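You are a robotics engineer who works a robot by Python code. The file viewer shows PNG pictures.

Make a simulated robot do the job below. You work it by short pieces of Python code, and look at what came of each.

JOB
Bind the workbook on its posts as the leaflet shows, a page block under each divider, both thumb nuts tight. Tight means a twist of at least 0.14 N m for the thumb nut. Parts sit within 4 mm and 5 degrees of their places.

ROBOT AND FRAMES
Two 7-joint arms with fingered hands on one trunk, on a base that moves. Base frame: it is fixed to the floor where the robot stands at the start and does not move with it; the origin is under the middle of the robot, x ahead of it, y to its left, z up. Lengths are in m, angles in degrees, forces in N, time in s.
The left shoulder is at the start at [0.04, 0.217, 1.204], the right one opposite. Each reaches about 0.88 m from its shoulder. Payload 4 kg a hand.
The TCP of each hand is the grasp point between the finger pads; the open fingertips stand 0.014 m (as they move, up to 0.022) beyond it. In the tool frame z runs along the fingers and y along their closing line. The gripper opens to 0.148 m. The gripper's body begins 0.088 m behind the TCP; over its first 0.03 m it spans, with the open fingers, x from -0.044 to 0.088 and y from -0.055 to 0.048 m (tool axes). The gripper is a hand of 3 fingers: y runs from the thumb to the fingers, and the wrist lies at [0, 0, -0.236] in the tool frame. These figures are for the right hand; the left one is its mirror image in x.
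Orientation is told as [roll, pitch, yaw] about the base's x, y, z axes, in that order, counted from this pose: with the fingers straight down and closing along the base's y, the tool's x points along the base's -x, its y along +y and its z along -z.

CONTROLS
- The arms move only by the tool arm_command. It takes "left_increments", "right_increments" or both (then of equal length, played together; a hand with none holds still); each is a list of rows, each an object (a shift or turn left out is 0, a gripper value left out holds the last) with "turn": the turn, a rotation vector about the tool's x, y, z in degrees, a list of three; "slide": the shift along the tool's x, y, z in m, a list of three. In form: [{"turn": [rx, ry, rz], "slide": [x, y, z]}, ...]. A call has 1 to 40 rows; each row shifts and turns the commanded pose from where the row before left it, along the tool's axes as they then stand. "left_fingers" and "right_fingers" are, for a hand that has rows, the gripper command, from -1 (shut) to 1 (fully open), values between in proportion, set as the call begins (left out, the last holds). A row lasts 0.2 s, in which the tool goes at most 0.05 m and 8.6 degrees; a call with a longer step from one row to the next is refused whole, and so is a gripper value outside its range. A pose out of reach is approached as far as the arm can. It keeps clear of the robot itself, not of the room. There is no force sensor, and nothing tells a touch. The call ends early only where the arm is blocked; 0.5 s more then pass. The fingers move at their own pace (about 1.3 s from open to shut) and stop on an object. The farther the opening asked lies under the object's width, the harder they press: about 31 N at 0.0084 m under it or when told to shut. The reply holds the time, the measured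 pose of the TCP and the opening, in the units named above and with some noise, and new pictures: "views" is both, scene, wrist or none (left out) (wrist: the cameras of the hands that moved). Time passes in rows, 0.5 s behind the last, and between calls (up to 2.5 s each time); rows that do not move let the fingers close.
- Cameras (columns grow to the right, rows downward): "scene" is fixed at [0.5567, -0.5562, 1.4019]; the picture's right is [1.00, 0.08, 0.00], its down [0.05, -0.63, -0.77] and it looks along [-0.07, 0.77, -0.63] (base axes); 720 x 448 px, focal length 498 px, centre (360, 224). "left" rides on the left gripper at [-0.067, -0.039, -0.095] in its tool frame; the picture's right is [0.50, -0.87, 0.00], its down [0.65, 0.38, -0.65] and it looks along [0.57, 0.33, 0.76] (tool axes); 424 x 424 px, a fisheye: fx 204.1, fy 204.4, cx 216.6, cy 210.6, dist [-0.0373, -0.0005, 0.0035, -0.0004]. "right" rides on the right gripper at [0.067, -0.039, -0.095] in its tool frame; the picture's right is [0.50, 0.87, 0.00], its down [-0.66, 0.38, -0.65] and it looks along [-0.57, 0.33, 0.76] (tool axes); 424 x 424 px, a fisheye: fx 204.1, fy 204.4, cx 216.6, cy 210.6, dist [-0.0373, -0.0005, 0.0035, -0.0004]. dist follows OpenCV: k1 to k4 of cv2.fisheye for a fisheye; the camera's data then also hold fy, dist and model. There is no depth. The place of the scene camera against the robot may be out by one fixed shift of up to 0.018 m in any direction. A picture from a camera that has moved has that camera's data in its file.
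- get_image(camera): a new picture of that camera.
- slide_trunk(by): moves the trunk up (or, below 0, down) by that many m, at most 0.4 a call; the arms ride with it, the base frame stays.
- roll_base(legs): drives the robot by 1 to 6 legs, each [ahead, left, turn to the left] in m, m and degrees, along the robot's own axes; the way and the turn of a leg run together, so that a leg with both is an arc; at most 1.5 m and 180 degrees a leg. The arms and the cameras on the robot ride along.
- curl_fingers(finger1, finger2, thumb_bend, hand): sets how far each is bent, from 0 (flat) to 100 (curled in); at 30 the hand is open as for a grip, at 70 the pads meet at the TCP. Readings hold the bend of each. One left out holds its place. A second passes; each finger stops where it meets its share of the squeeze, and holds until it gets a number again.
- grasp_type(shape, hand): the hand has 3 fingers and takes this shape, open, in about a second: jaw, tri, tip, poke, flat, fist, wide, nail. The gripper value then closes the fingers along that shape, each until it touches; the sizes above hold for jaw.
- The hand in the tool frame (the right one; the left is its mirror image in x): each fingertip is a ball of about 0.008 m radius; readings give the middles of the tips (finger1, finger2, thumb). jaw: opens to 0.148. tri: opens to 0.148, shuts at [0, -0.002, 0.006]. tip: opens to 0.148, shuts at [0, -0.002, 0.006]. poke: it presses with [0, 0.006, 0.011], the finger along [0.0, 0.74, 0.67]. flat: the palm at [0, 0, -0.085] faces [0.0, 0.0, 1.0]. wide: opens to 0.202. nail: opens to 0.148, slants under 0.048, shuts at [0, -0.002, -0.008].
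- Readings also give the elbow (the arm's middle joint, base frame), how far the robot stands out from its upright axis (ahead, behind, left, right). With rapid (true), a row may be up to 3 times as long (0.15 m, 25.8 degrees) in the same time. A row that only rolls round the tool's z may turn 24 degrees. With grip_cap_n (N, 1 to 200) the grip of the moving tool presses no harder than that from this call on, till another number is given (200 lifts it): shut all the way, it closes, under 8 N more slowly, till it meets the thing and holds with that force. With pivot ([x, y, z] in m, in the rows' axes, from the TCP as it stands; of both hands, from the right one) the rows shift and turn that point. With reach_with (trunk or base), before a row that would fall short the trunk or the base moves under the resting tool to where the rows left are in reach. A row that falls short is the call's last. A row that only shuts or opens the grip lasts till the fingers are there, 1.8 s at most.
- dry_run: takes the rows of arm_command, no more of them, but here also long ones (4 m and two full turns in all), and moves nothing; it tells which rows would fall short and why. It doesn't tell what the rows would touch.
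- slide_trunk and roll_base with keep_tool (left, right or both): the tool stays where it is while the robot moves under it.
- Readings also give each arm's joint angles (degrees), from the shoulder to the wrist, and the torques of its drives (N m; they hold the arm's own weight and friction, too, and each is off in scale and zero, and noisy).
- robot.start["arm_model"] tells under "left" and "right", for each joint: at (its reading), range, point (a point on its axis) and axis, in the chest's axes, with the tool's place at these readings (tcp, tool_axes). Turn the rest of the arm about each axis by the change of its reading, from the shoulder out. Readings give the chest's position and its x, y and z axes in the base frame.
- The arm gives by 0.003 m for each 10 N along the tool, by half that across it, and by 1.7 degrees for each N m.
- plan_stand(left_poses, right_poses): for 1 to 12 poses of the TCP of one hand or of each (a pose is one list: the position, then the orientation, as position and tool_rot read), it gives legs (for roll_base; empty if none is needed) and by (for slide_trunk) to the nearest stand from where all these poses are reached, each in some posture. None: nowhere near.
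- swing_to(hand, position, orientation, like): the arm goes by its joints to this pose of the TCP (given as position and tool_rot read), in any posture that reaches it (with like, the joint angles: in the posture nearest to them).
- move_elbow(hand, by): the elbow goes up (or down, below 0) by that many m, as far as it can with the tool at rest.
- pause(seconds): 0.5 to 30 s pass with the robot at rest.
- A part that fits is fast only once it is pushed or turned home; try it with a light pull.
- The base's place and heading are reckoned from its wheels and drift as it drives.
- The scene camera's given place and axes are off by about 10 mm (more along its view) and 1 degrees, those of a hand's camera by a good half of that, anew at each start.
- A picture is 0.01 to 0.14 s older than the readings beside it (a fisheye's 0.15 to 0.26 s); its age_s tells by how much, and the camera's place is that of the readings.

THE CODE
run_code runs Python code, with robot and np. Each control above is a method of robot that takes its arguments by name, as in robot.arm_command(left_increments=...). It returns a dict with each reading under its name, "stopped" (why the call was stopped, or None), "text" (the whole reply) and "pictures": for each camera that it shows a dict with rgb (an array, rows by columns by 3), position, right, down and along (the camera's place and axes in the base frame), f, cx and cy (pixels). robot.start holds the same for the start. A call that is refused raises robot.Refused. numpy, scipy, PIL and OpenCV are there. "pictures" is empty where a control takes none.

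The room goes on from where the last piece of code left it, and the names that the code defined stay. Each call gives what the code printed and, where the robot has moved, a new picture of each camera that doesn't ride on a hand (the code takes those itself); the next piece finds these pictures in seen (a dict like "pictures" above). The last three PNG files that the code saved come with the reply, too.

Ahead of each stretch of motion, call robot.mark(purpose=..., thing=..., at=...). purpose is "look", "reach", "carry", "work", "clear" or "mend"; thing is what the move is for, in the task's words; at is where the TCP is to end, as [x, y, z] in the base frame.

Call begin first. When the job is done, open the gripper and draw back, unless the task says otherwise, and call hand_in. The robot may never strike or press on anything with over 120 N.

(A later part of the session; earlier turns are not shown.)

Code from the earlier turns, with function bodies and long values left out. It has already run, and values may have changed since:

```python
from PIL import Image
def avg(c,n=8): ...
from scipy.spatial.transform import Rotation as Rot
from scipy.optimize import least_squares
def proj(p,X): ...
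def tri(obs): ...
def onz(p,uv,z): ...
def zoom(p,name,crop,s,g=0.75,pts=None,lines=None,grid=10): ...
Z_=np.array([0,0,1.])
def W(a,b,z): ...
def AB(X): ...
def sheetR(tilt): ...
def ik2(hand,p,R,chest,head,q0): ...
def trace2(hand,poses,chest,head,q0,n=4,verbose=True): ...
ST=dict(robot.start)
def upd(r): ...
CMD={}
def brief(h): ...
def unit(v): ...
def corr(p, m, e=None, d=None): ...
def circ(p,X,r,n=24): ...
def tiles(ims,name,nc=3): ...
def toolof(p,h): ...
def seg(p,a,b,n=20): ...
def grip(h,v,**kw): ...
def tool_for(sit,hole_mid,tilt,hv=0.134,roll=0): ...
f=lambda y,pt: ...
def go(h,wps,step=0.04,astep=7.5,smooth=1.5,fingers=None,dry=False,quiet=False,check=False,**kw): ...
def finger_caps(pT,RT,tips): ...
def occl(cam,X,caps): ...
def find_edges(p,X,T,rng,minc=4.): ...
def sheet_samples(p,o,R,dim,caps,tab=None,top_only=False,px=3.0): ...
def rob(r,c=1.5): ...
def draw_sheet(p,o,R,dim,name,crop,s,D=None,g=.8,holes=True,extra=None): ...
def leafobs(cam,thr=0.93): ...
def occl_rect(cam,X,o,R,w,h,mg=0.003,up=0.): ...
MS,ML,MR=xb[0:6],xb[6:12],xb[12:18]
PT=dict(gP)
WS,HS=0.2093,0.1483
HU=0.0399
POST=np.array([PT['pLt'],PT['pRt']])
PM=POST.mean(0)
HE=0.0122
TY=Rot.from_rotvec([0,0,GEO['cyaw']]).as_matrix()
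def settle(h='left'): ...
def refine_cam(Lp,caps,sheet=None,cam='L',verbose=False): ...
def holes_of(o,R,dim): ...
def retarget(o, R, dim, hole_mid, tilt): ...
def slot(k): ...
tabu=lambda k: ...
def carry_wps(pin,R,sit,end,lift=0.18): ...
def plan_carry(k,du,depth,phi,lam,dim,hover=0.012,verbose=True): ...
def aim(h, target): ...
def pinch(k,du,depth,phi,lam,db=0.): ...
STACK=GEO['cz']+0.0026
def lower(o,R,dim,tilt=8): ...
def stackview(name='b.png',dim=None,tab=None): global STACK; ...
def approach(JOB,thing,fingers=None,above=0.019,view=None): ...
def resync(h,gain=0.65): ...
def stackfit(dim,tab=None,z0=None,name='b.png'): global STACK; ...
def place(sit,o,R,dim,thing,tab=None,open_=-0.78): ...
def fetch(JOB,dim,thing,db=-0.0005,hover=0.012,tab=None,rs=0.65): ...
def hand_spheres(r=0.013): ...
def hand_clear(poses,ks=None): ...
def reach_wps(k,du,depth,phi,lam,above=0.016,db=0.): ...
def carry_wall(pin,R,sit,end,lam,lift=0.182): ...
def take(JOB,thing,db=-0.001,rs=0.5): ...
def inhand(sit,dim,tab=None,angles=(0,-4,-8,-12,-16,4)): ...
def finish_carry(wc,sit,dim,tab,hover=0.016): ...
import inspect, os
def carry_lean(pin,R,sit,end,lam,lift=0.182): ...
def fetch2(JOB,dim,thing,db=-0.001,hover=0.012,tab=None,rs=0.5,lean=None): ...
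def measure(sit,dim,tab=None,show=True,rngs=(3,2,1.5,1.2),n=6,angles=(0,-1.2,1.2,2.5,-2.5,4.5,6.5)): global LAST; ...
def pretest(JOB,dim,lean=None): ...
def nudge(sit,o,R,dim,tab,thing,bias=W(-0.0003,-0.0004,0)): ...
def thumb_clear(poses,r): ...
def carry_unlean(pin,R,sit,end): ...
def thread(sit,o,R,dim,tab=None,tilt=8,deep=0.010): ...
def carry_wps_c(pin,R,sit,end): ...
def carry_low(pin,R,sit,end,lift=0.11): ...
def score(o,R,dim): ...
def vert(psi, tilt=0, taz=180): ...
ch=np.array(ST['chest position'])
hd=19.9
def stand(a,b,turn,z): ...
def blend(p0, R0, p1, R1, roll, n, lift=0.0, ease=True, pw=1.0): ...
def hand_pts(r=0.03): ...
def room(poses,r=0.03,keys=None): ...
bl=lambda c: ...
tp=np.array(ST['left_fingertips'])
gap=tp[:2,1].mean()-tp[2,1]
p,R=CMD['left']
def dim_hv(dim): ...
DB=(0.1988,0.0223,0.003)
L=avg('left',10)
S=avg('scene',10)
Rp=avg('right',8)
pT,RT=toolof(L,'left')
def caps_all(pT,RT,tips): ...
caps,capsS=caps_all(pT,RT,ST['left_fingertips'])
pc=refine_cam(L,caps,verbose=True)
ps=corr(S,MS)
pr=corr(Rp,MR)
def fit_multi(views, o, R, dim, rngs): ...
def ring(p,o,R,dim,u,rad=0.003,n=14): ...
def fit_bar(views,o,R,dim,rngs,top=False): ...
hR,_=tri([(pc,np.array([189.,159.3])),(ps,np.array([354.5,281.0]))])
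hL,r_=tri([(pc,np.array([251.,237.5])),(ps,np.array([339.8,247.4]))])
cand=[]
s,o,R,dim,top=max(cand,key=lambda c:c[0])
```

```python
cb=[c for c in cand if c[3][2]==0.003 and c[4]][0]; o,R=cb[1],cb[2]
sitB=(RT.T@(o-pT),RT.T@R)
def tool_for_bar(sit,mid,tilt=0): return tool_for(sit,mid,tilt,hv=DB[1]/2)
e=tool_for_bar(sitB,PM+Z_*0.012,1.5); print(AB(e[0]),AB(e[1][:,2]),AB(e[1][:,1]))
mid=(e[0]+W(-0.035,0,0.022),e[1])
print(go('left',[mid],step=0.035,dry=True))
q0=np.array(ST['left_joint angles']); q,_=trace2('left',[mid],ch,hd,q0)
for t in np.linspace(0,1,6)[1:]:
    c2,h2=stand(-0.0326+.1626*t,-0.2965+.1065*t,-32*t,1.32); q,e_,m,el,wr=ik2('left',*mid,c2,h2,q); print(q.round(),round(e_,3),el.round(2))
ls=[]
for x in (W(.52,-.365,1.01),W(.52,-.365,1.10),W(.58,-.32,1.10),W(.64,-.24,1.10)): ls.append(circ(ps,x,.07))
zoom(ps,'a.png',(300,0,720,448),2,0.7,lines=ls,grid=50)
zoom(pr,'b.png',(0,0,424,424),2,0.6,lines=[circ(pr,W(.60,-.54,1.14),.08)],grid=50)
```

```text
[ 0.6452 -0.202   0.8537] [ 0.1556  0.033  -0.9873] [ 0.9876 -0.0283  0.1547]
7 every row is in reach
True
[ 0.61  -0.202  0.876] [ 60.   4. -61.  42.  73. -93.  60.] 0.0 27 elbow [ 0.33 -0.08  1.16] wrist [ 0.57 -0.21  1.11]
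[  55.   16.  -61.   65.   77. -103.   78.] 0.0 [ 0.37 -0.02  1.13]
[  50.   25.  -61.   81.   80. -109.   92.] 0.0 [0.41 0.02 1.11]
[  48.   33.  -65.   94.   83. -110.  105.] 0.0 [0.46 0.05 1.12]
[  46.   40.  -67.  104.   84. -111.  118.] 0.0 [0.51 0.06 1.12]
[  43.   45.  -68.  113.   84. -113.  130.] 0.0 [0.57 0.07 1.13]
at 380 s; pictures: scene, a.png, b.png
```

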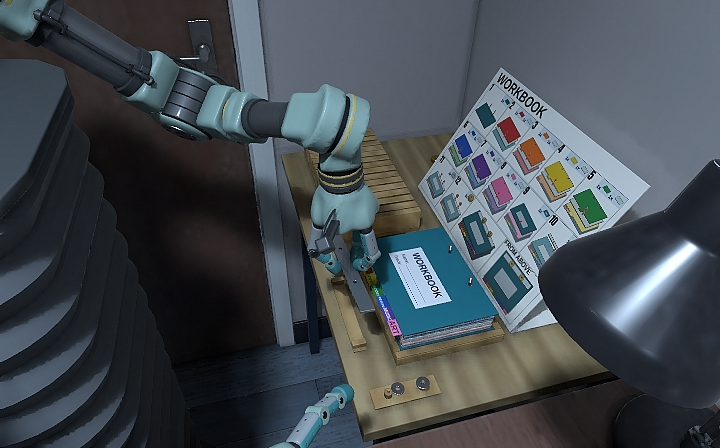

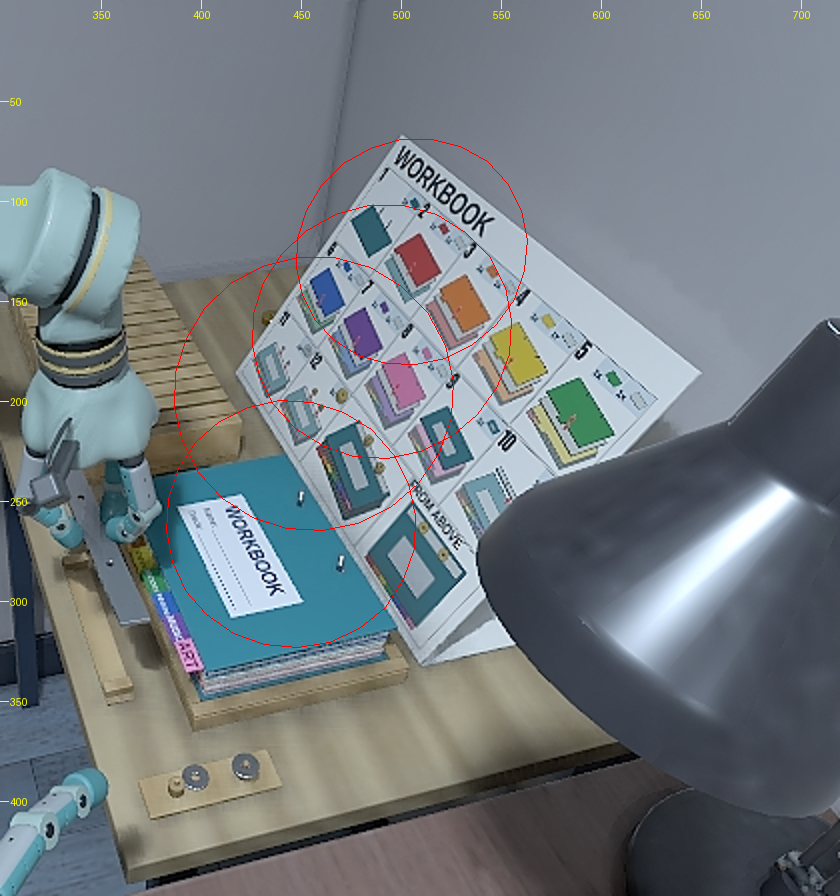

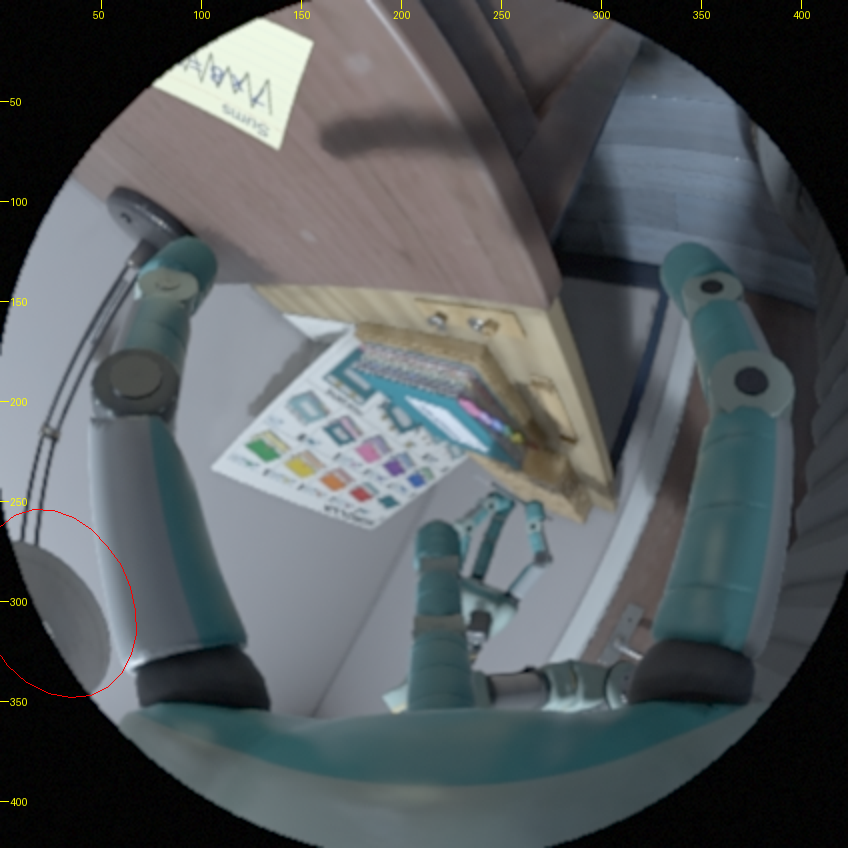

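```python
go('left',[mid],step=0.035,smooth=1.5)
th=np.radians(-32); s_,c_=np.sin(th)/th,(1-np.cos(th))/th
leg=np.linalg.solve([[s_,-c_],[c_,s_]],[0.160,0.1065]); print(leg)
r=upd(robot.roll_base(legs=[[float(leg[0]),float(leg[1]),-32.0]],keep_tool='left')); print(r['text'])
brief('left'); brief('right'); x,y,h=ST['robot x, y, heading']; print(AB(np.array([x,y,0])),h)
```

```text
t 382.1 left ab [ 0.6125 -0.201   0.8744] gap 0.0241 q [56.7, 3.2, -49.4, 45.8, 65.2, -99.2, 59.8] elbow [ 0.32 -0.08  1.13] chest z 1.3205 stopped None | err mm [ 2.3  1.  -1.3] deg [-0.12  0.21 -0.08]
[0.1261 0.1484]
t: 387.4
left_position: [0.6434, 0.0123, 0.8758]
left_tool_rot: [8.9, 2.2, -71.7]
left_finger_gap: 0.0251
left_shape: jaw
left_bend: [71.0, 71.0, 61.0]
left_fingertips: [[-0.006, 0.0082, 0.001], [0.0071, 0.0085, 0.0013], [0.0001, -0.0238, 0.0063]]
left_joint angles: [27.2, 37.8, -44.2, 114.7, 86.2, -132.6, 128.4]
left_joint torques: [10.88, 6.31, 6.58, 3.83, -0.35, -0.01, -0.04]
left_elbow: [0.4677, 0.2311, 1.0619]
right_position: [0.5275, -0.4414, 0.8797]
right_tool_rot: [-9.4, -44.7, 30.1]
right_finger_gap: 0.148
right_shape: jaw
right_bend: [30.0, 30.0, 30.0]
right_fingertips: [[0.0711, 0.0412, 0.0054], [-0.0704, 0.0414, 0.0056], [0.0004, -0.083, 0.0059]]
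right_joint angles: [19.7, 62.1, -66.5, 125.3, 16.8, -47.8, -32.2]
right_joint torques: [6.73, 8.63, 4.05, 3.36, -0.32, 0.34, -0.17]
right_elbow: [0.1814, -0.6789, 1.1415]
trunk travel left (down, up): [-0.49, 0.015]
robot x, y, heading: [0.1826, -0.1335, -12.5]
stands out: [0.468, 0.276, 0.501, 0.6]
chest position: [0.1873, -0.1395, 1.3205]
chest axes: [[0.9758, -0.2189, -0.0028], [0.2189, 0.9758, 0.0007], [0.0026, -0.0013, 1.0]]
t 387.4 left ab [ 0.6088 -0.2085  0.8758] gap 0.0251 q [27.2, 37.8, -44.2, 114.7, 86.2, -132.6, 128.4] elbow [0.52 0.06 1.06] chest z 1.3205 stopped None | err mm [-1.4 -6.5  0.1] deg [ 0.08  0.01 -0.39]
t 387.4 right ab [ 0.3447 -0.5952  0.8797] gap 0.148 q [19.7, 62.1, -66.5, 125.3, 16.8, -47.8, -32.2] elbow [-0.06 -0.7   1.14] chest z 1.3205 stopped None
[ 0.1259 -0.1879  0.    ] -12.5
at 387 s; pictures: scene
```

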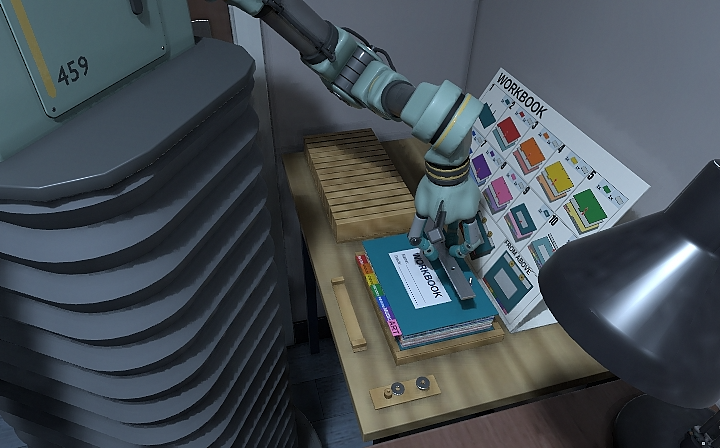

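```python
CMD.pop('left'); resync('left'); CMD.pop('right',None)
L=avg('left',10); S=avg('scene',10); pT,RT=toolof(L,'left'); caps,capsS=caps_all(pT,RT,ST['left_fingertips'])
ps=corr(S,MS); pc0=corr(L,ML); lo=leafobs(pc0,0.85); print(S['position'],{k:(lo[k]-proj(pc0,PT[k])).round(1).tolist() for k in lo if k in PT})
o,R=pT+RT@sitB[0],RT@sitB[1]
cov=[PT[k]*[1,1,0]+[0,0,STACK] for k in('cNL','cFL','cFR','cNR')]
ex=lambda c:[seg(c,x,x-Z_*.016) for x in POST]+[seg(c,cov[i],cov[(i+1)%4]) for i in range(4)]
draw_sheet(pc0,o,R,DB,'a.png',(0,0,424,424),3,extra=ex(pc0))
draw_sheet(ps,o,R,DB,'b.png',(395,205,505,320),9,extra=ex(ps))
```

```text
[ 0.5568 -0.5563  1.4019] {'f10': [-1.0, 0.3]}
at 387 s; pictures: a.png, b.png
```

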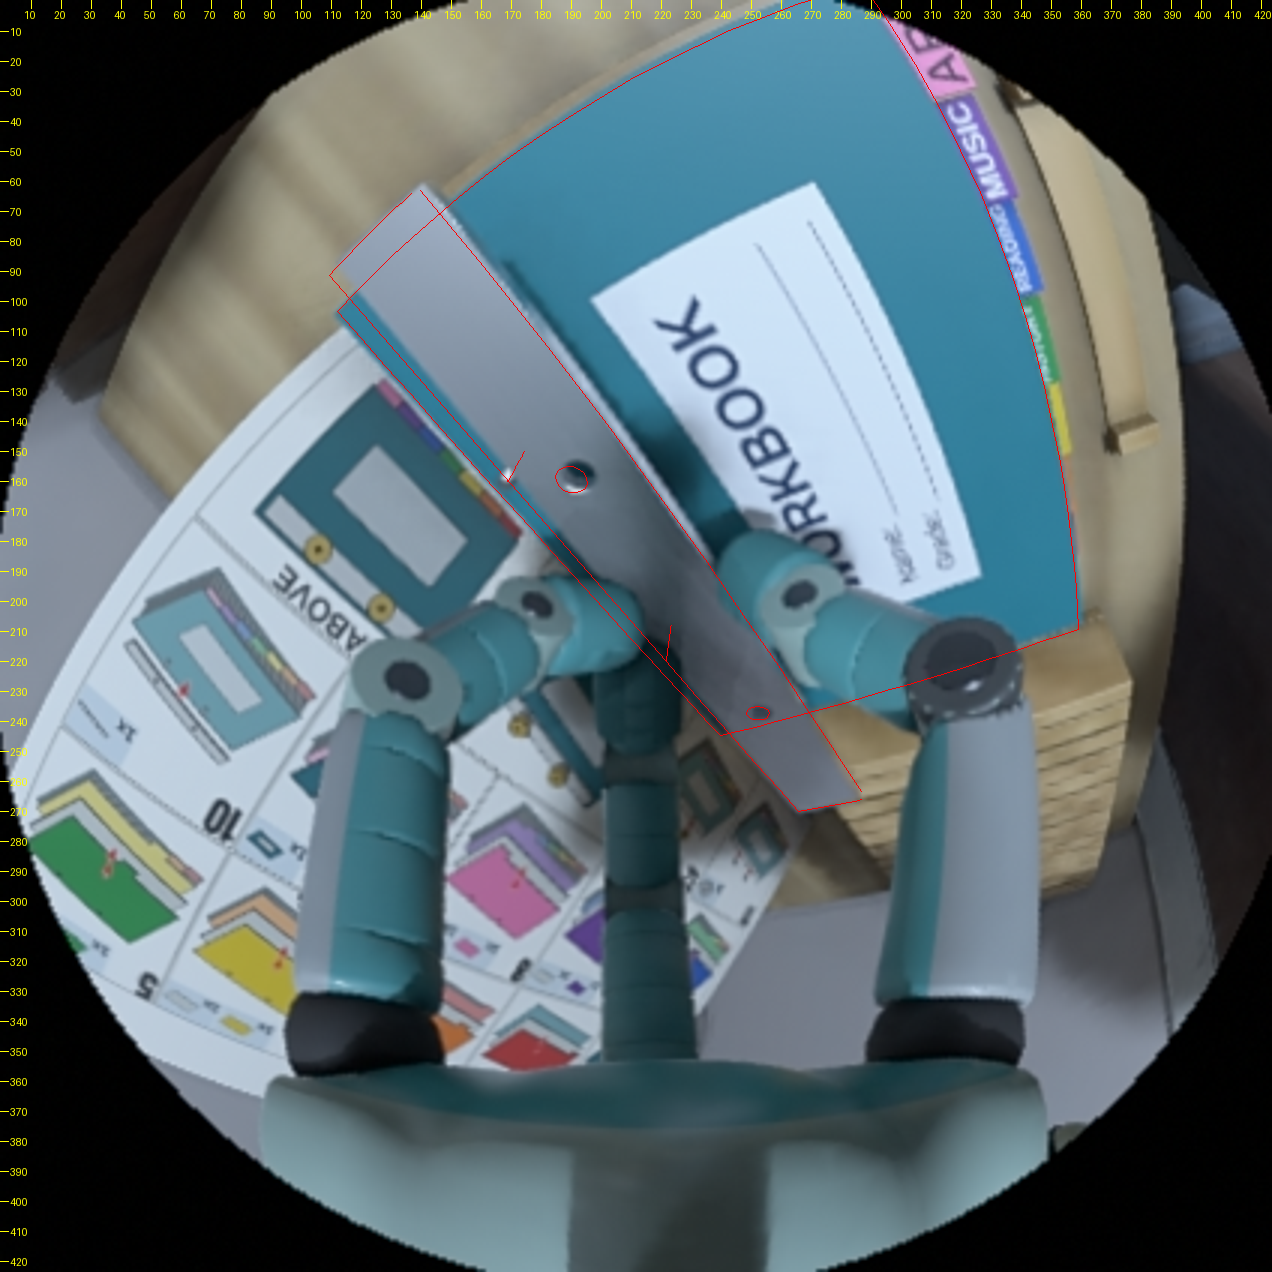

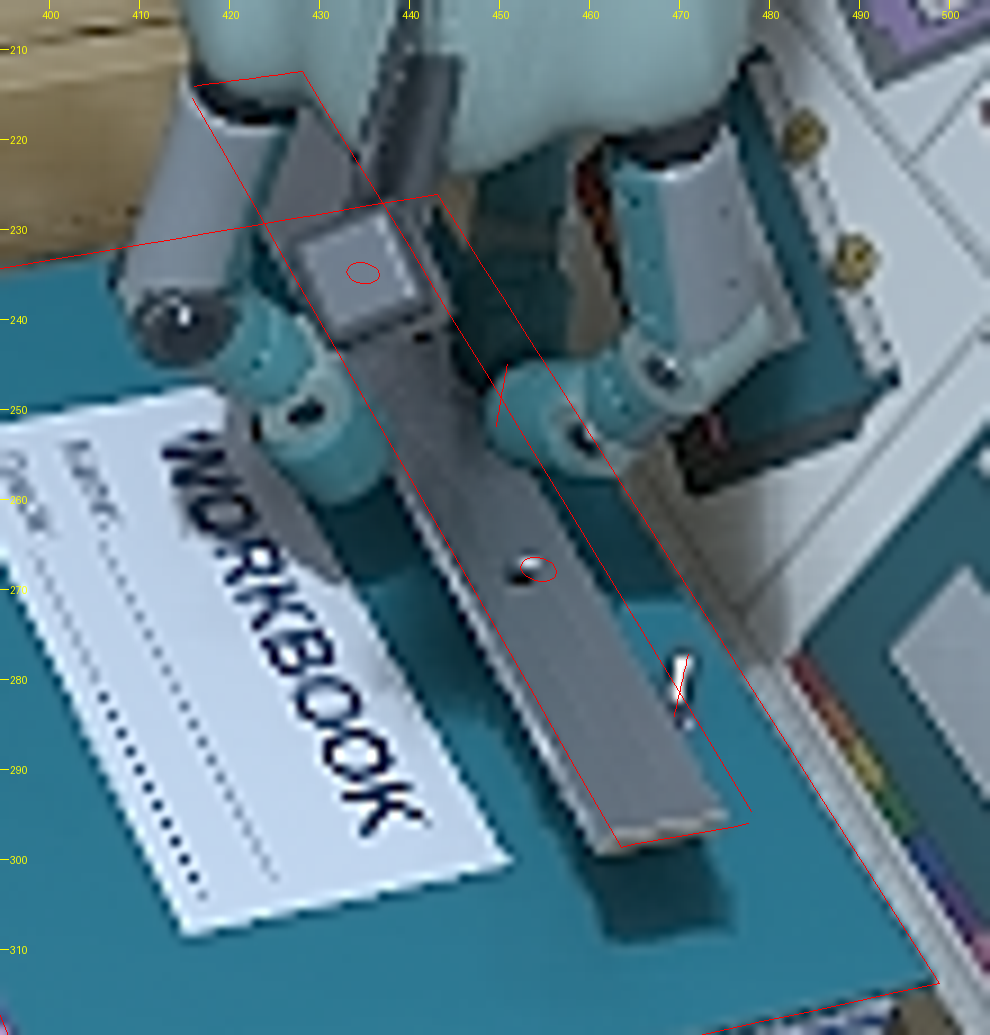

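```python
fs=sorted(os.listdir('pics'),key=lambda f:os.path.getmtime('pics/'+f)); print(len(fs),fs[-12:])
im=Image.open('pics/'+fs[-1]); print(im.size,im.info)
```

```text
3506 ['1083_left.png', '933_scene.png', '1556_scene.png', '1856_left.png', '840_scene.png', '588_left.json', '439_right.json', '1297_left.json', '793_scene.json', '1345_left.json', '1469_left.png', '671_scene.png']
(720, 448) {}
at 387 s; pictures: none, as the robot has not moved
```

```python
import json,re
def groups(last=400):
    fs=sorted([(int(f.split('_')[0]),f.split('_')[1][:-4]) for f in os.listdir('pics') if f.endswith('.png')])[-last:]; G=[]
    for n,c in fs:
        j=json.load(open(f'pics/{n}_{c}.json')) if os.path.exists(f'pics/{n}_{c}.json') else None
        key=(c,tuple(np.round(j['position'],4)) if j else None)
        if G and G[-1][0]==key and G[-1][1][-1]==n-1: G[-1][1].append(n)
        else: G.append([key,[n]])
    return G
G=groups(200)
for k,ns in G:
    if len(ns)>=4: print(k[0],AB(np.array(k[1])).round(3) if k[1] else None,ns[0],ns[-1])
print(open(f'pics/{G[-1][1][-1]}_{G[-1][0][0]}.json').read())
```

```text
left [ 0.415 -0.138  0.919] 1748 1753
scene [ 0.333 -0.713  1.402] 1754 1760
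left [ 0.413 -0.132  0.901] 1762 1769
scene [ 0.333 -0.713  1.402] 1770 1775
left [ 0.414 -0.132  0.882] 1777 1784
scene [ 0.333 -0.713  1.402] 1785 1790
scene [ 0.333 -0.713  1.402] 1792 1797
left [ 0.373 -0.131  0.908] 1798 1802
scene [ 0.333 -0.713  1.402] 1803 1819
left [ 0.373 -0.131  0.908] 1820 1831
right [ 0.296 -0.612  0.904] 1832 1843
left [ 0.403 -0.273  0.912] 1850 1857
scene [ 0.333 -0.713  1.402] 1858 1865
right [ 0.296 -0.612  0.904] 1866 1873
left [ 0.408 -0.272  0.874] 1877 1883
scene [ 0.333 -0.713  1.402] 1884 1890
left [ 0.406 -0.271  0.969] 1893 1898
scene [ 0.333 -0.713  1.402] 1899 1905
left [ 0.406 -0.271  0.969] 1906 1915
scene [ 0.333 -0.713  1.402] 1916 1925
right [ 0.296 -0.612  0.904] 1926 1933
left [ 0.553 -0.277  0.961] 1939 1949
scene [ 0.333 -0.713  1.402] 1950 1959
{"position": [0.5568, -0.5563, 1.4019], "right": [0.9964, 0.0843, 0.0], "down": [0.0534, -0.6314, -0.7736], "along": [-0.0653, 0.7708, -0.6337], "f": 498.4, "cx": 360.0, "cy": 224.0, "age_s": 0.089}
at 387 s; pictures: none, as the robot has not moved
```

```python
def load(c,n0,n1):
    ims=[np.asarray(Image.open(f'pics/{n}_{c}.png').convert('RGB'),float) for n in range(n0,n1+1) if os.path.exists(f'pics/{n}_{c}.png')]
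    j=json.load(open(f'pics/{n1}_{c}.json')); p={k:(np.array(v) if isinstance(v,list) else v) for k,v in j.items()}; p['rgb']=np.mean(ims,0); return p
S0=corr(load('scene',1805,1819),MS)
tipsets={'a':[[-0.0131,0.0082,0.0065],[0.0142,0.0077,0.0059],[0.0003,-0.0163,0.0063]],'b':[[-0.0256,0.0149,0.0053],[0.0257,0.0151,0.0058],[0.0001,-0.0301,0.0064]],'c':[[-0.0061,0.0091,0.0035],[0.0065,0.0093,0.0017],[-0.0001,-0.0225,0.0055]]}
LV={}
for key,(n0,n1),tp,bar in[('a',(1821,1831),'a',0),('b',(1851,1857),'b',0),('c',(1907,1915),'c',1),('d',(1941,1949),'c',1)]:
    Lp=load('left',n0,n1); pT_,RT_=toolof(Lp,'left'); cp=finger_caps(pT_,RT_,tipsets[tp]); BAR_THERE=not bar
    LV[key]=dict(raw=Lp,caps=cp,bar=(pT_+RT_@sitB[0],RT_@sitB[1]) if bar else None,cam=refine_cam(Lp,cp,verbose=True))
BAR_THERE=False
lab=[onz(S0,np.array(u),STACK) for u in[(388.3,252.4),(420.6,246.3),(451.3,300.3),(414.6,308.7)]]; print(AB(np.array(lab)).round(4))
# parameters: centre a,b, z, yaw, half sizes, slopes; label edges
x0=np.array([0.5795,-0.2013,STACK,0.01,0.0782,0.1064,0,0, AB(lab[0])[0]-.5795,AB(lab[1])[0]-.5795,AB(lab[3])[1]+.2013,AB(lab[0])[1]+.2013])
def cover_pt(x,u,v):
    c,s=np.cos(x[3]),np.sin(x[3]); return W(x[0]+c*u-s*v,x[1]+s*u+c*v,x[2]+x[6]*u+x[7]*v)
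def cover_edges(x):
    E=[]
    for (u0,u1,v0,v1) in((-x[4],x[4],-x[5],x[5]),(x[8],x[9],x[10],x[11])):
        c=[cover_pt(x,u0,v1),cover_pt(x,u1,v1),cover_pt(x,u1,v0),cover_pt(x,u0,v0)]; E+=[(c[i],c[(i+1)%4]) for i in range(4)]
    return E
tt=np.linspace(.07,.93,16)
def cover_samples(x):
    E=cover_edges(x); return np.vstack([a+np.outer(tt,b-a) for a,b in E]),np.vstack([np.tile(unit(b-a),(len(tt),1)) for a,b in E])
def cover_mask(p,X,caps,bar):
    m=~occl(p['position'],X,caps)&(((X-p['position'])@p['along'])>0.25*np.linalg.norm(X-p['position'],axis=1))
    if bar is not None: m&=~occl_rect(p['position'],X,*bar,DB[0],DB[1],.005)
    return m
def outward(x):  # outer edges whose side face is seen are left out
    c=cover_pt(x,0,0); X,T=cover_samples(x); N=np.cross(T,Z_); N*=np.sign(((X-c)*N).sum(1))[:,None]; N[4*len(tt):]=0; return N
x=x0.copy(); ds={k:np.zeros(6) for k in LV}; keys=list(LV)
pTa,RTa=toolof(LV['a']['raw'],'left')
for rng in(2.5,1.5,1.2):
    X,T=cover_samples(x); N=outward(x); D=[]
    for k in ['S']+keys:
        p=S0 if k=='S' else corr(LV[k]['raw'],ML,None,ds[k]); cp=LV['a']['caps'] if k=='S' else LV[k]['caps']
        m=cover_mask(p,X,cp,None if k=='S' else LV[k]['bar'])&(((p['position']-X)*N).sum(1)<=0)
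        q,n,ok,g=find_edges(p,X,T,rng,8); m&=ok; D.append((k,m,q[m],n[m],leafobs(p) if k!='S' else {}))
    def f(y):
        X,_=cover_samples(y[:12]); r=[]
        for k,m,q,n,lo in D:
            d=None if k=='S' else y[12+6*keys.index(k):18+6*keys.index(k)]; p=S0 if k=='S' else corr(LV[k]['raw'],ML,None,d)
            r.append(rob(((proj(p,X[m])-q)*n).sum(1)/(.25 if k=='S' else .5),1.8))
            ks=[j for j in lo if j in PT]
            if ks: r.append(rob(((proj(p,np.array([PT[j] for j in ks]))-np.array([lo[j] for j in ks]))/.25).ravel(),1.8))
            if k!='S': r.append(np.r_[d[:3]/(.0007 if k!='d' else .003),d[3:]/(.0025 if k!='d' else .005)])
        return np.concatenate(r+[y[6:8]/.005])
    y=least_squares(f,np.concatenate([x]+[ds[k] for k in keys]),x_scale=.01).x; x=y[:12]; ds={k:y[12+6*i:18+6*i] for i,k in enumerate(keys)}
COV=x; print(x.round(4),{k:(AB(d[:3])*1000).round(1).tolist()+(AB(d[3:])*1000).round(1).tolist() for k,d in ds.items()},[(k,int(m.sum()),len(lo)) for k,m,q,n,lo in D])
for k in keys: LV[k]['cam']=corr(LV[k]['raw'],ML,None,ds[k])
ex=lambda c:[seg(c,x_,x_-Z_*.016) for x_ in POST]+[seg(c,a,b) for a,b in cover_edges(COV)]
tiles([zoom(LV['d']['cam'],None,(100,40,370,260),3,.8,lines=ex(LV['d']['cam'])),zoom(LV['c']['cam'],None,(40,90,230,280),4,.8,lines=ex(LV['c']['cam']))],'a.png',2)
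tiles([zoom(S0,None,(355,220,505,345),5,.9,lines=ex(S0)),zoom(LV['a']['cam'],None,(90,50,250,200),5,.8,lines=ex(LV['a']['cam']))],'b.png',2)
```

```text
cam fix 7 21 [ 0.5 -0.3 -0.5] [ 0.9  2.  -3.1]
  cam fix 1 30 [0.4 1.3 0.4] [ 3.4 -1.2  1.5]
  cam fix 3 0 [-0.1  0.2 -0.3] [0.4 2.2 1.2]
  cam fix 1 0 [-0.2  0.4 -0.4] [0.3 1.8 1.4]
[[ 0.5361 -0.1367  0.8165]
 [ 0.596  -0.1351  0.8165]
 [ 0.5988 -0.2658  0.8165]
 [ 0.5373 -0.2682  0.8165]]
[ 0.5785 -0.2025  0.8173  0.0236  0.0777  0.1073  0.0011  0.0008 -0.0421  0.0182 -0.065   0.065 ] {'a': [0.2, -0.6, -0.5, 0.6, 2.1, -2.3], 'b': [0.1, 1.1, 1.1, 2.6, -0.7, 1.7], 'c': [-0.9, 0.6, -0.8, 0.7, 1.1, -0.1], 'd': [-0.1, 0.5, -0.8, 2.3, 1.0, -0.5]} [('S', 96, 0), ('a', 85, 7), ('b', 71, 1), ('c', 71, 3), ('d', 74, 1)]
at 387 s; pictures: a.png, b.png
```

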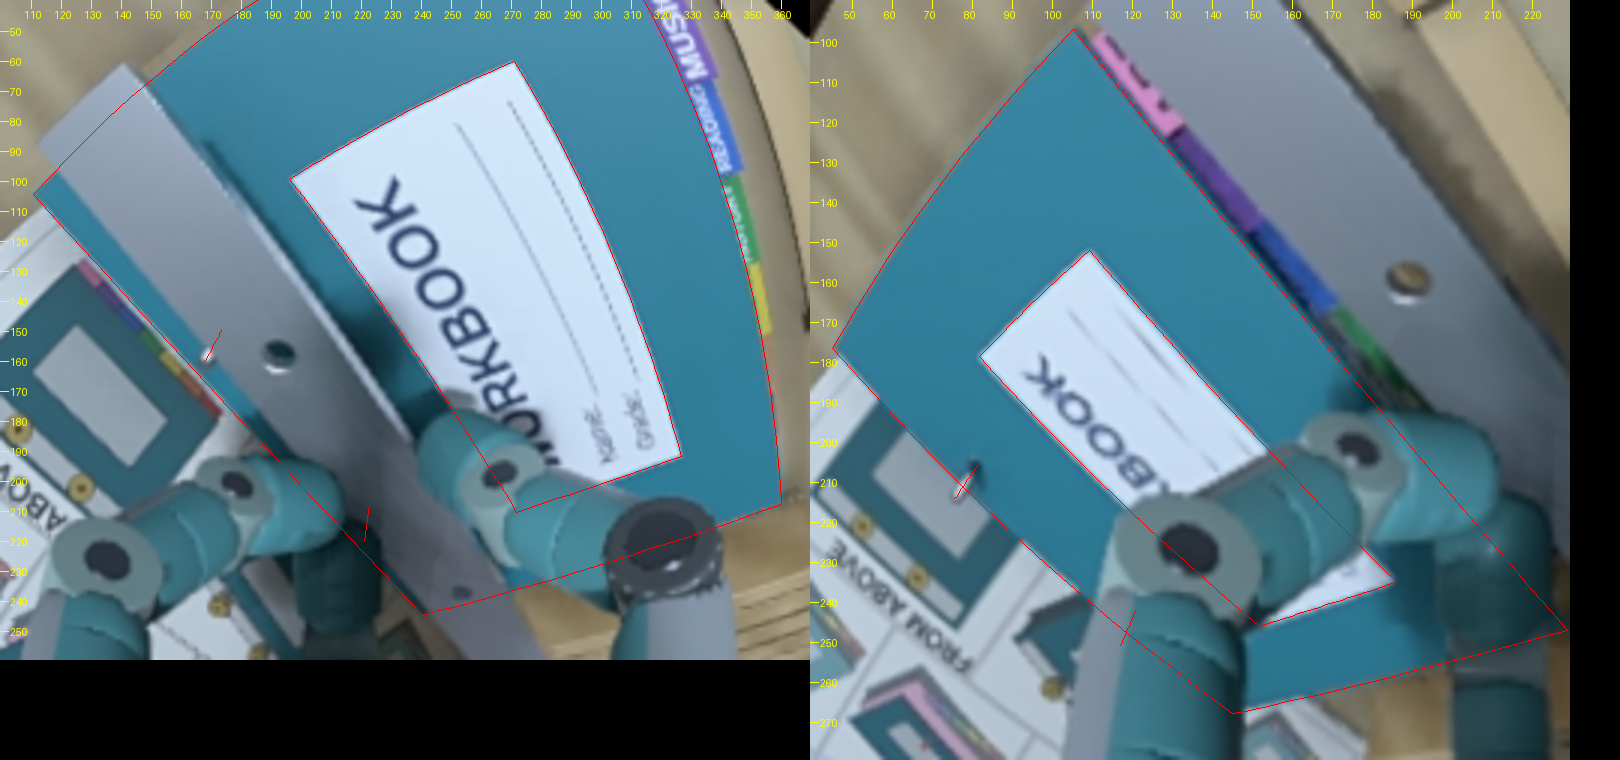

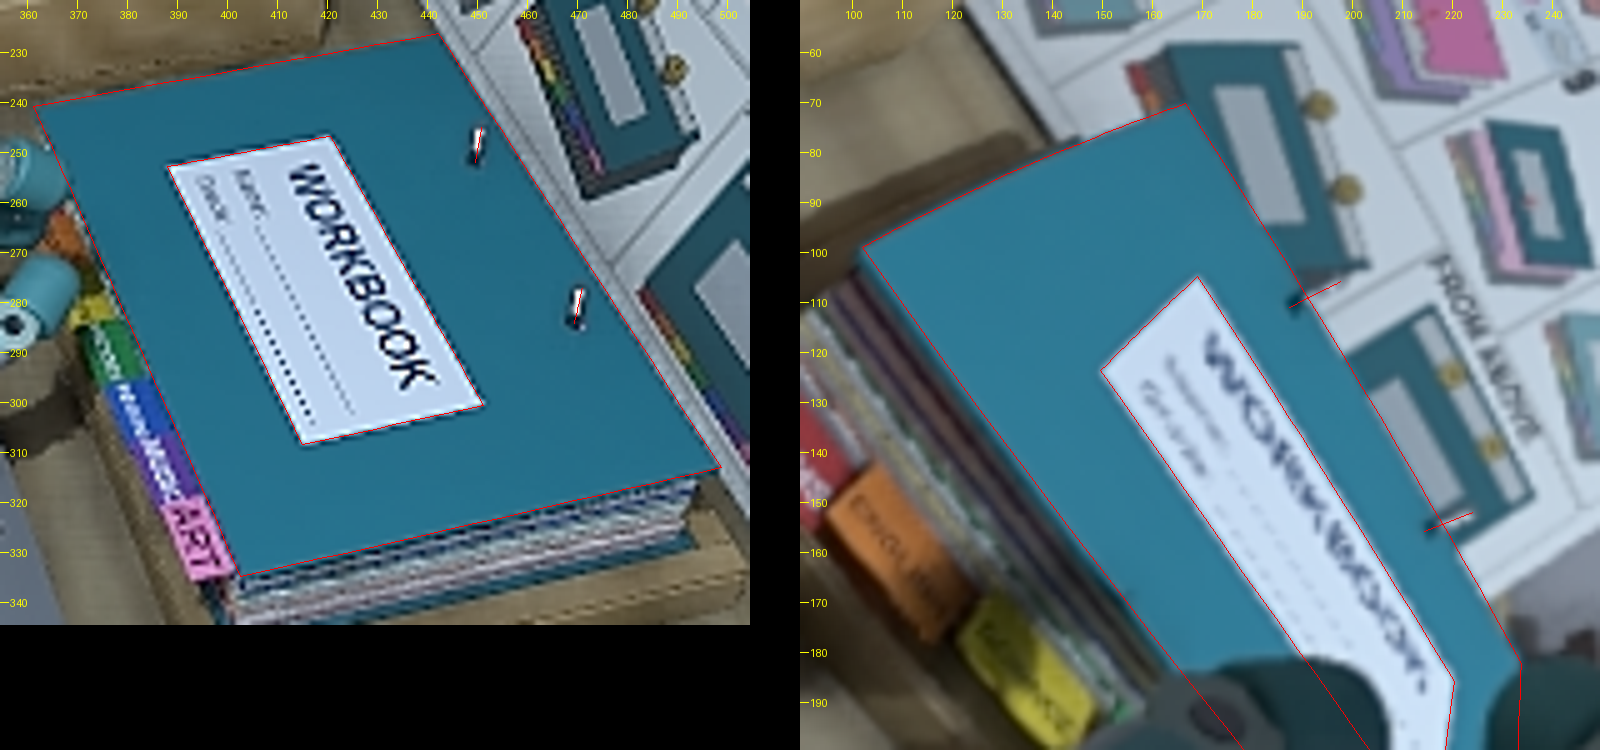

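```python
def refine2(Lp,caps,bar=None,verbose=True,rngs=(3,1.6,1.2),d0=None):
    d=np.zeros(6) if d0 is None else d0.copy(); X,T=cover_samples(COV); N=outward(COV); lo=leafobs(corr(Lp,ML)); ks=[j for j in lo if j in PT]
    for rng in rngs:
        p=corr(Lp,ML,None,d); m=cover_mask(p,X,caps,bar)&(((p['position']-X)*N).sum(1)<=0); q,n,ok,g=find_edges(p,X,T,rng,8); m&=ok
        def f(d):
            p=corr(Lp,ML,None,d); r=[rob(((proj(p,X[m])-q[m])*n[m]).sum(1)/(.25*rng+.2),1.8)]
            if ks: r.append(rob(((proj(p,np.array([PT[j] for j in ks]))-np.array([lo[j] for j in ks]))/.3).ravel(),1.8))
            return np.concatenate(r+[d[:3]/.0012,d[3:]/.003])
        d=least_squares(f,d,x_scale=.01).x
    if verbose: print('  cam fix',len(ks),int(m.sum()),(AB(d[:3])*1000).round(1),(AB(d[3:])*1000).round(1))
    p=corr(Lp,ML,None,d); p['d']=d; return p
def measure_bar(sit,show=True):
    global LAST
    settle(); L=avg('left',8); S=avg('scene',8); pT,RT=toolof(L,'left'); caps,capsS=caps_all(pT,RT,ST['left_fingertips'])
    o,R=pT+RT@sit[0],RT@sit[1]; pc=refine2(L,caps,(o,R)); ps=corr(S,MS); cand=[]; c=o-R@[0,DB[1]/2,0]
    for tl in(-8,0,8):
        for dz in(-.002,0,.002):
            R0=R@Rot.from_euler('x',tl,degrees=True).as_matrix()
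            cand.append(fit_bar([(ps,1,capsS),(pc,1,caps)],c+Z_*dz+R0@[0,DB[1]/2,0],R0,DB,(3,2.5,1.5,1.2)))
    cand.sort(key=lambda c:-c[0]); s0,o,R=cand[0]; H=holes_of(o,R,DB)
    print('  cands',[(round(float(c[0]),2),(AB(holes_of(c[1],c[2],DB)-POST).mean(0)*1000).round(1).tolist()) for c in cand[::2]])
    print('  holes-tips mm',(AB(H-POST)*1000).round(1).tolist(),'tilt',np.degrees(np.arcsin(R[2,1])).round(1),'in hand',(RT.T@(H.mean(0)-pT)*1000).round(1),'tips',ST['left_fingertips'])
    ex=lambda c:[seg(c,x_,x_-Z_*.016) for x_ in POST]; u=proj(ps,H.mean(0)).astype(int)
    if show: tiles([draw_sheet(pc,o,R,DB,None,(90,50,300,290),4,extra=ex(pc)),draw_sheet(ps,o,R,DB,None,(u[0]-45,u[1]-50,u[0]+45,u[1]+60),8,extra=ex(ps))],'a.png',2)
    LAST=dict(L=L,S=S,pc=pc,ps=ps,o=o,R=R,pT=pT,RT=RT)
    return (RT.T@(o-pT),RT.T@R),o,R,H
sitB,o,R,H=measure_bar(sitB)
t=retarget(o,R,DB,PM+Z_*0.007,1.0); print(AB(t[0]),AB(t[1][:,2]),room([t],0.023))
```

```text
cam fix 1 73 [-0.1  0.5 -0.7] [ 1.8  0.8 -0.6]
  cands [(1.5, [-38.0, -6.5, 34.1]), (1.43, [-38.2, -6.5, 34.1]), (1.42, [-38.1, -6.5, 34.1]), (1.16, [-37.0, -6.6, 33.8]), (0.78, [-39.4, -4.2, 39.5])]
  holes-tips mm [[-37.1, -6.5, 34.2], [-38.9, -6.6, 34.0]] tilt 0.0 in hand [ 1.2 -7.5  8.7] tips [[-0.006, 0.0082, 0.001], [0.0071, 0.0085, 0.0013], [0.0001, -0.0238, 0.0063]]
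[ 0.6469 -0.202   0.8488] [ 0.1389  0.0322 -0.9898] {'stack': 0.013, 'postL': 0.018, 'postR': 0.015, 'leaflet': 0.055}
at 387 s; pictures: a.png
```

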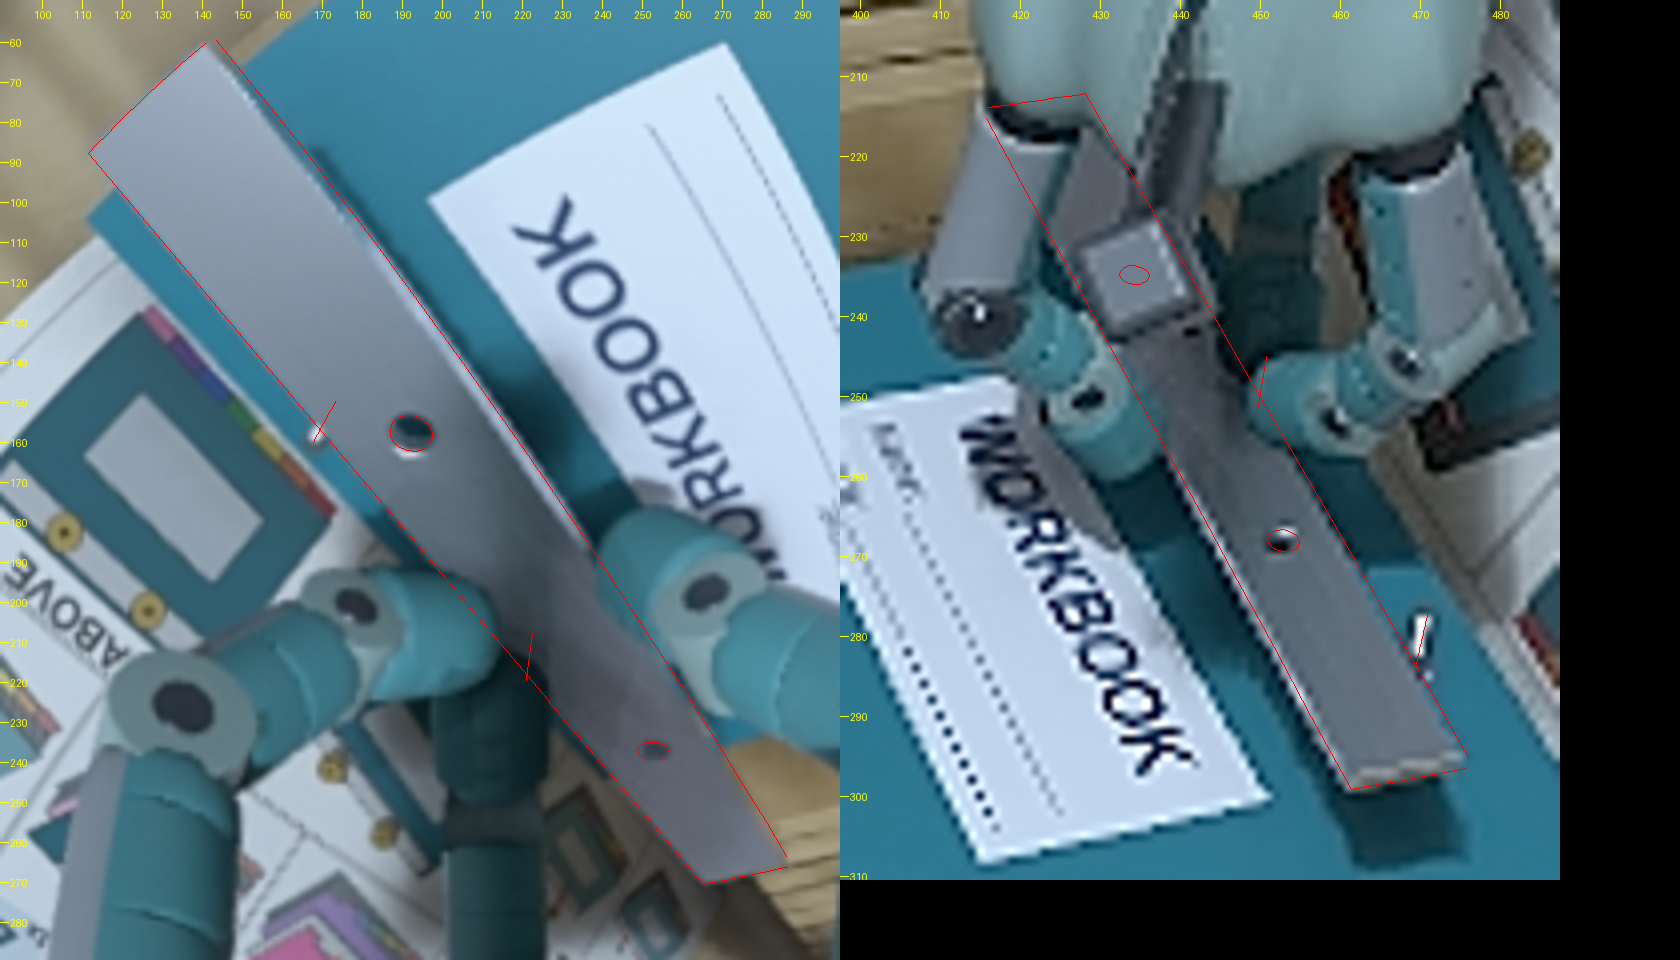

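```python
t=retarget(o,R,DB,PM+Z_*0.0065,3.0)
go('left',[(t[0]+W(-.003,0,0.008),t[1]),t+(0.006,)],step=0.015,astep=3,smooth=1.2)
sitB,o,R,H=measure_bar(sitB)
```

```text
t 389.6 left ab [ 0.6482 -0.2014  0.8478] gap 0.025 q [26.9, 36.4, -39.9, 102.8, 81.3, -123.3, 113.7] elbow [0.51 0.05 1.06] chest z 1.3205 stopped None | err mm [ 1.   0.6 -0.3] deg [-0.08 -0.03 -0.19]
  cam fix 1 74 [-1.3 -0.  -0.1] [ 0.9  1.2 -0.8]
  cands [(1.53, [-1.0, 0.1, 6.4]), (1.39, [-0.2, -0.2, 6.0]), (1.35, [-0.2, -0.2, 6.0]), (1.34, [-0.2, -0.2, 6.0]), (1.0, [0.3, -0.1, 6.7])]
  holes-tips mm [[-1.0, 0.1, 6.1], [-1.0, 0.0, 6.8]] tilt 2.2 in hand [ 0.6 -8.7  8. ] tips [[-0.006, 0.0082, 0.001], [0.0071, 0.0085, 0.0013], [0.0001, -0.0238, 0.0063]]
at 390 s; pictures: scene, a.png
```

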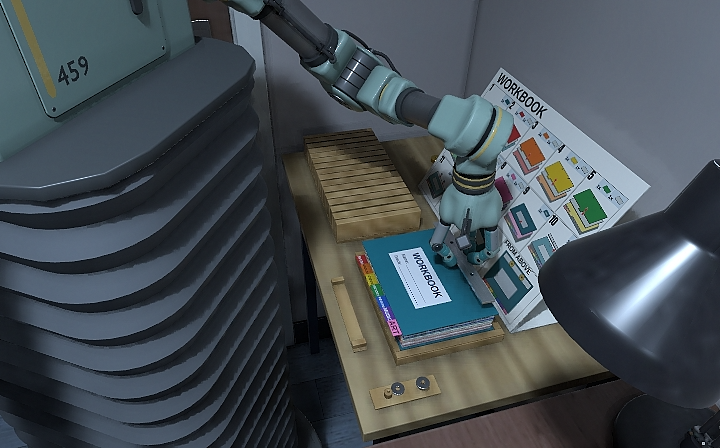

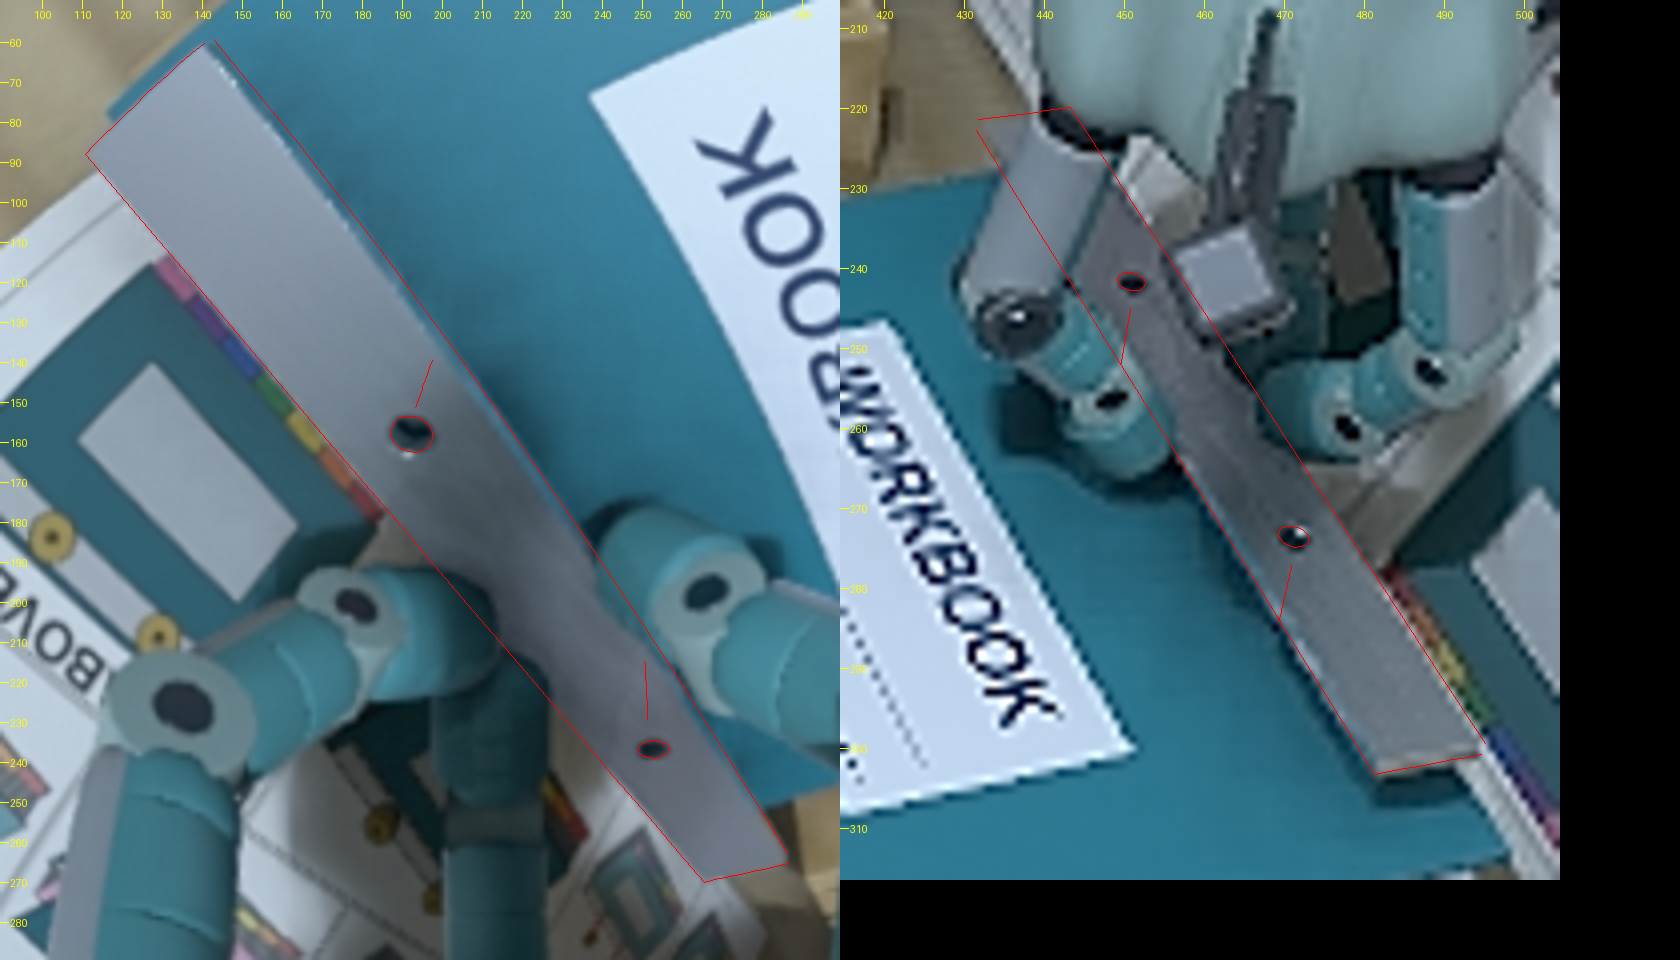

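```python
p,Rc=CMD['left']; t=retarget(o,R,DB,PM+W(-.0002,-.0001,-0.0008),2.5)
go('left',[(t[0]+Z_*0.004,t[1]),t],step=0.0025,astep=2,smooth=1)
s2,o,R,H=measure_bar(sitB); print('turn in grip',np.degrees(Rot.from_matrix(sitB[1].T@s2[1]).as_rotvec()).round(1))
zoom(LAST['pc'],'b.png',(170,135,270,255),9,0.7)
```

```text
t 390.8 left ab [ 0.6487 -0.2016  0.8404] gap 0.0253 q [27.0, 35.7, -40.2, 101.1, 80.5, -123.0, 113.1] elbow [0.52 0.05 1.06] chest z 1.3184 stopped None | err mm [ 0.6  0.7 -0.4] deg [ 0.15 -0.03 -0.03]
  cam fix 1 73 [-1.7 -0.6  0.6] [-0.3  1.4  2.2]
  cands [(1.31, [0.2, -0.4, -0.0]), (1.3, [0.2, -0.4, -0.0]), (1.26, [1.0, -0.8, -0.3]), (1.26, [1.0, -0.8, -0.3]), (1.17, [1.0, -0.3, 0.0])]
  holes-tips mm [[-0.0, -0.4, -0.1], [0.5, -0.5, 0.0]] tilt 3.0 in hand [ 0.2 -9.3  7.3] tips [[-0.006, 0.0082, 0.001], [0.0071, 0.0084, 0.0021], [0.0001, -0.0238, 0.0063]]
turn in grip [-0.5  0.3 -0.2]
at 391 s; pictures: scene, a.png, b.png
```

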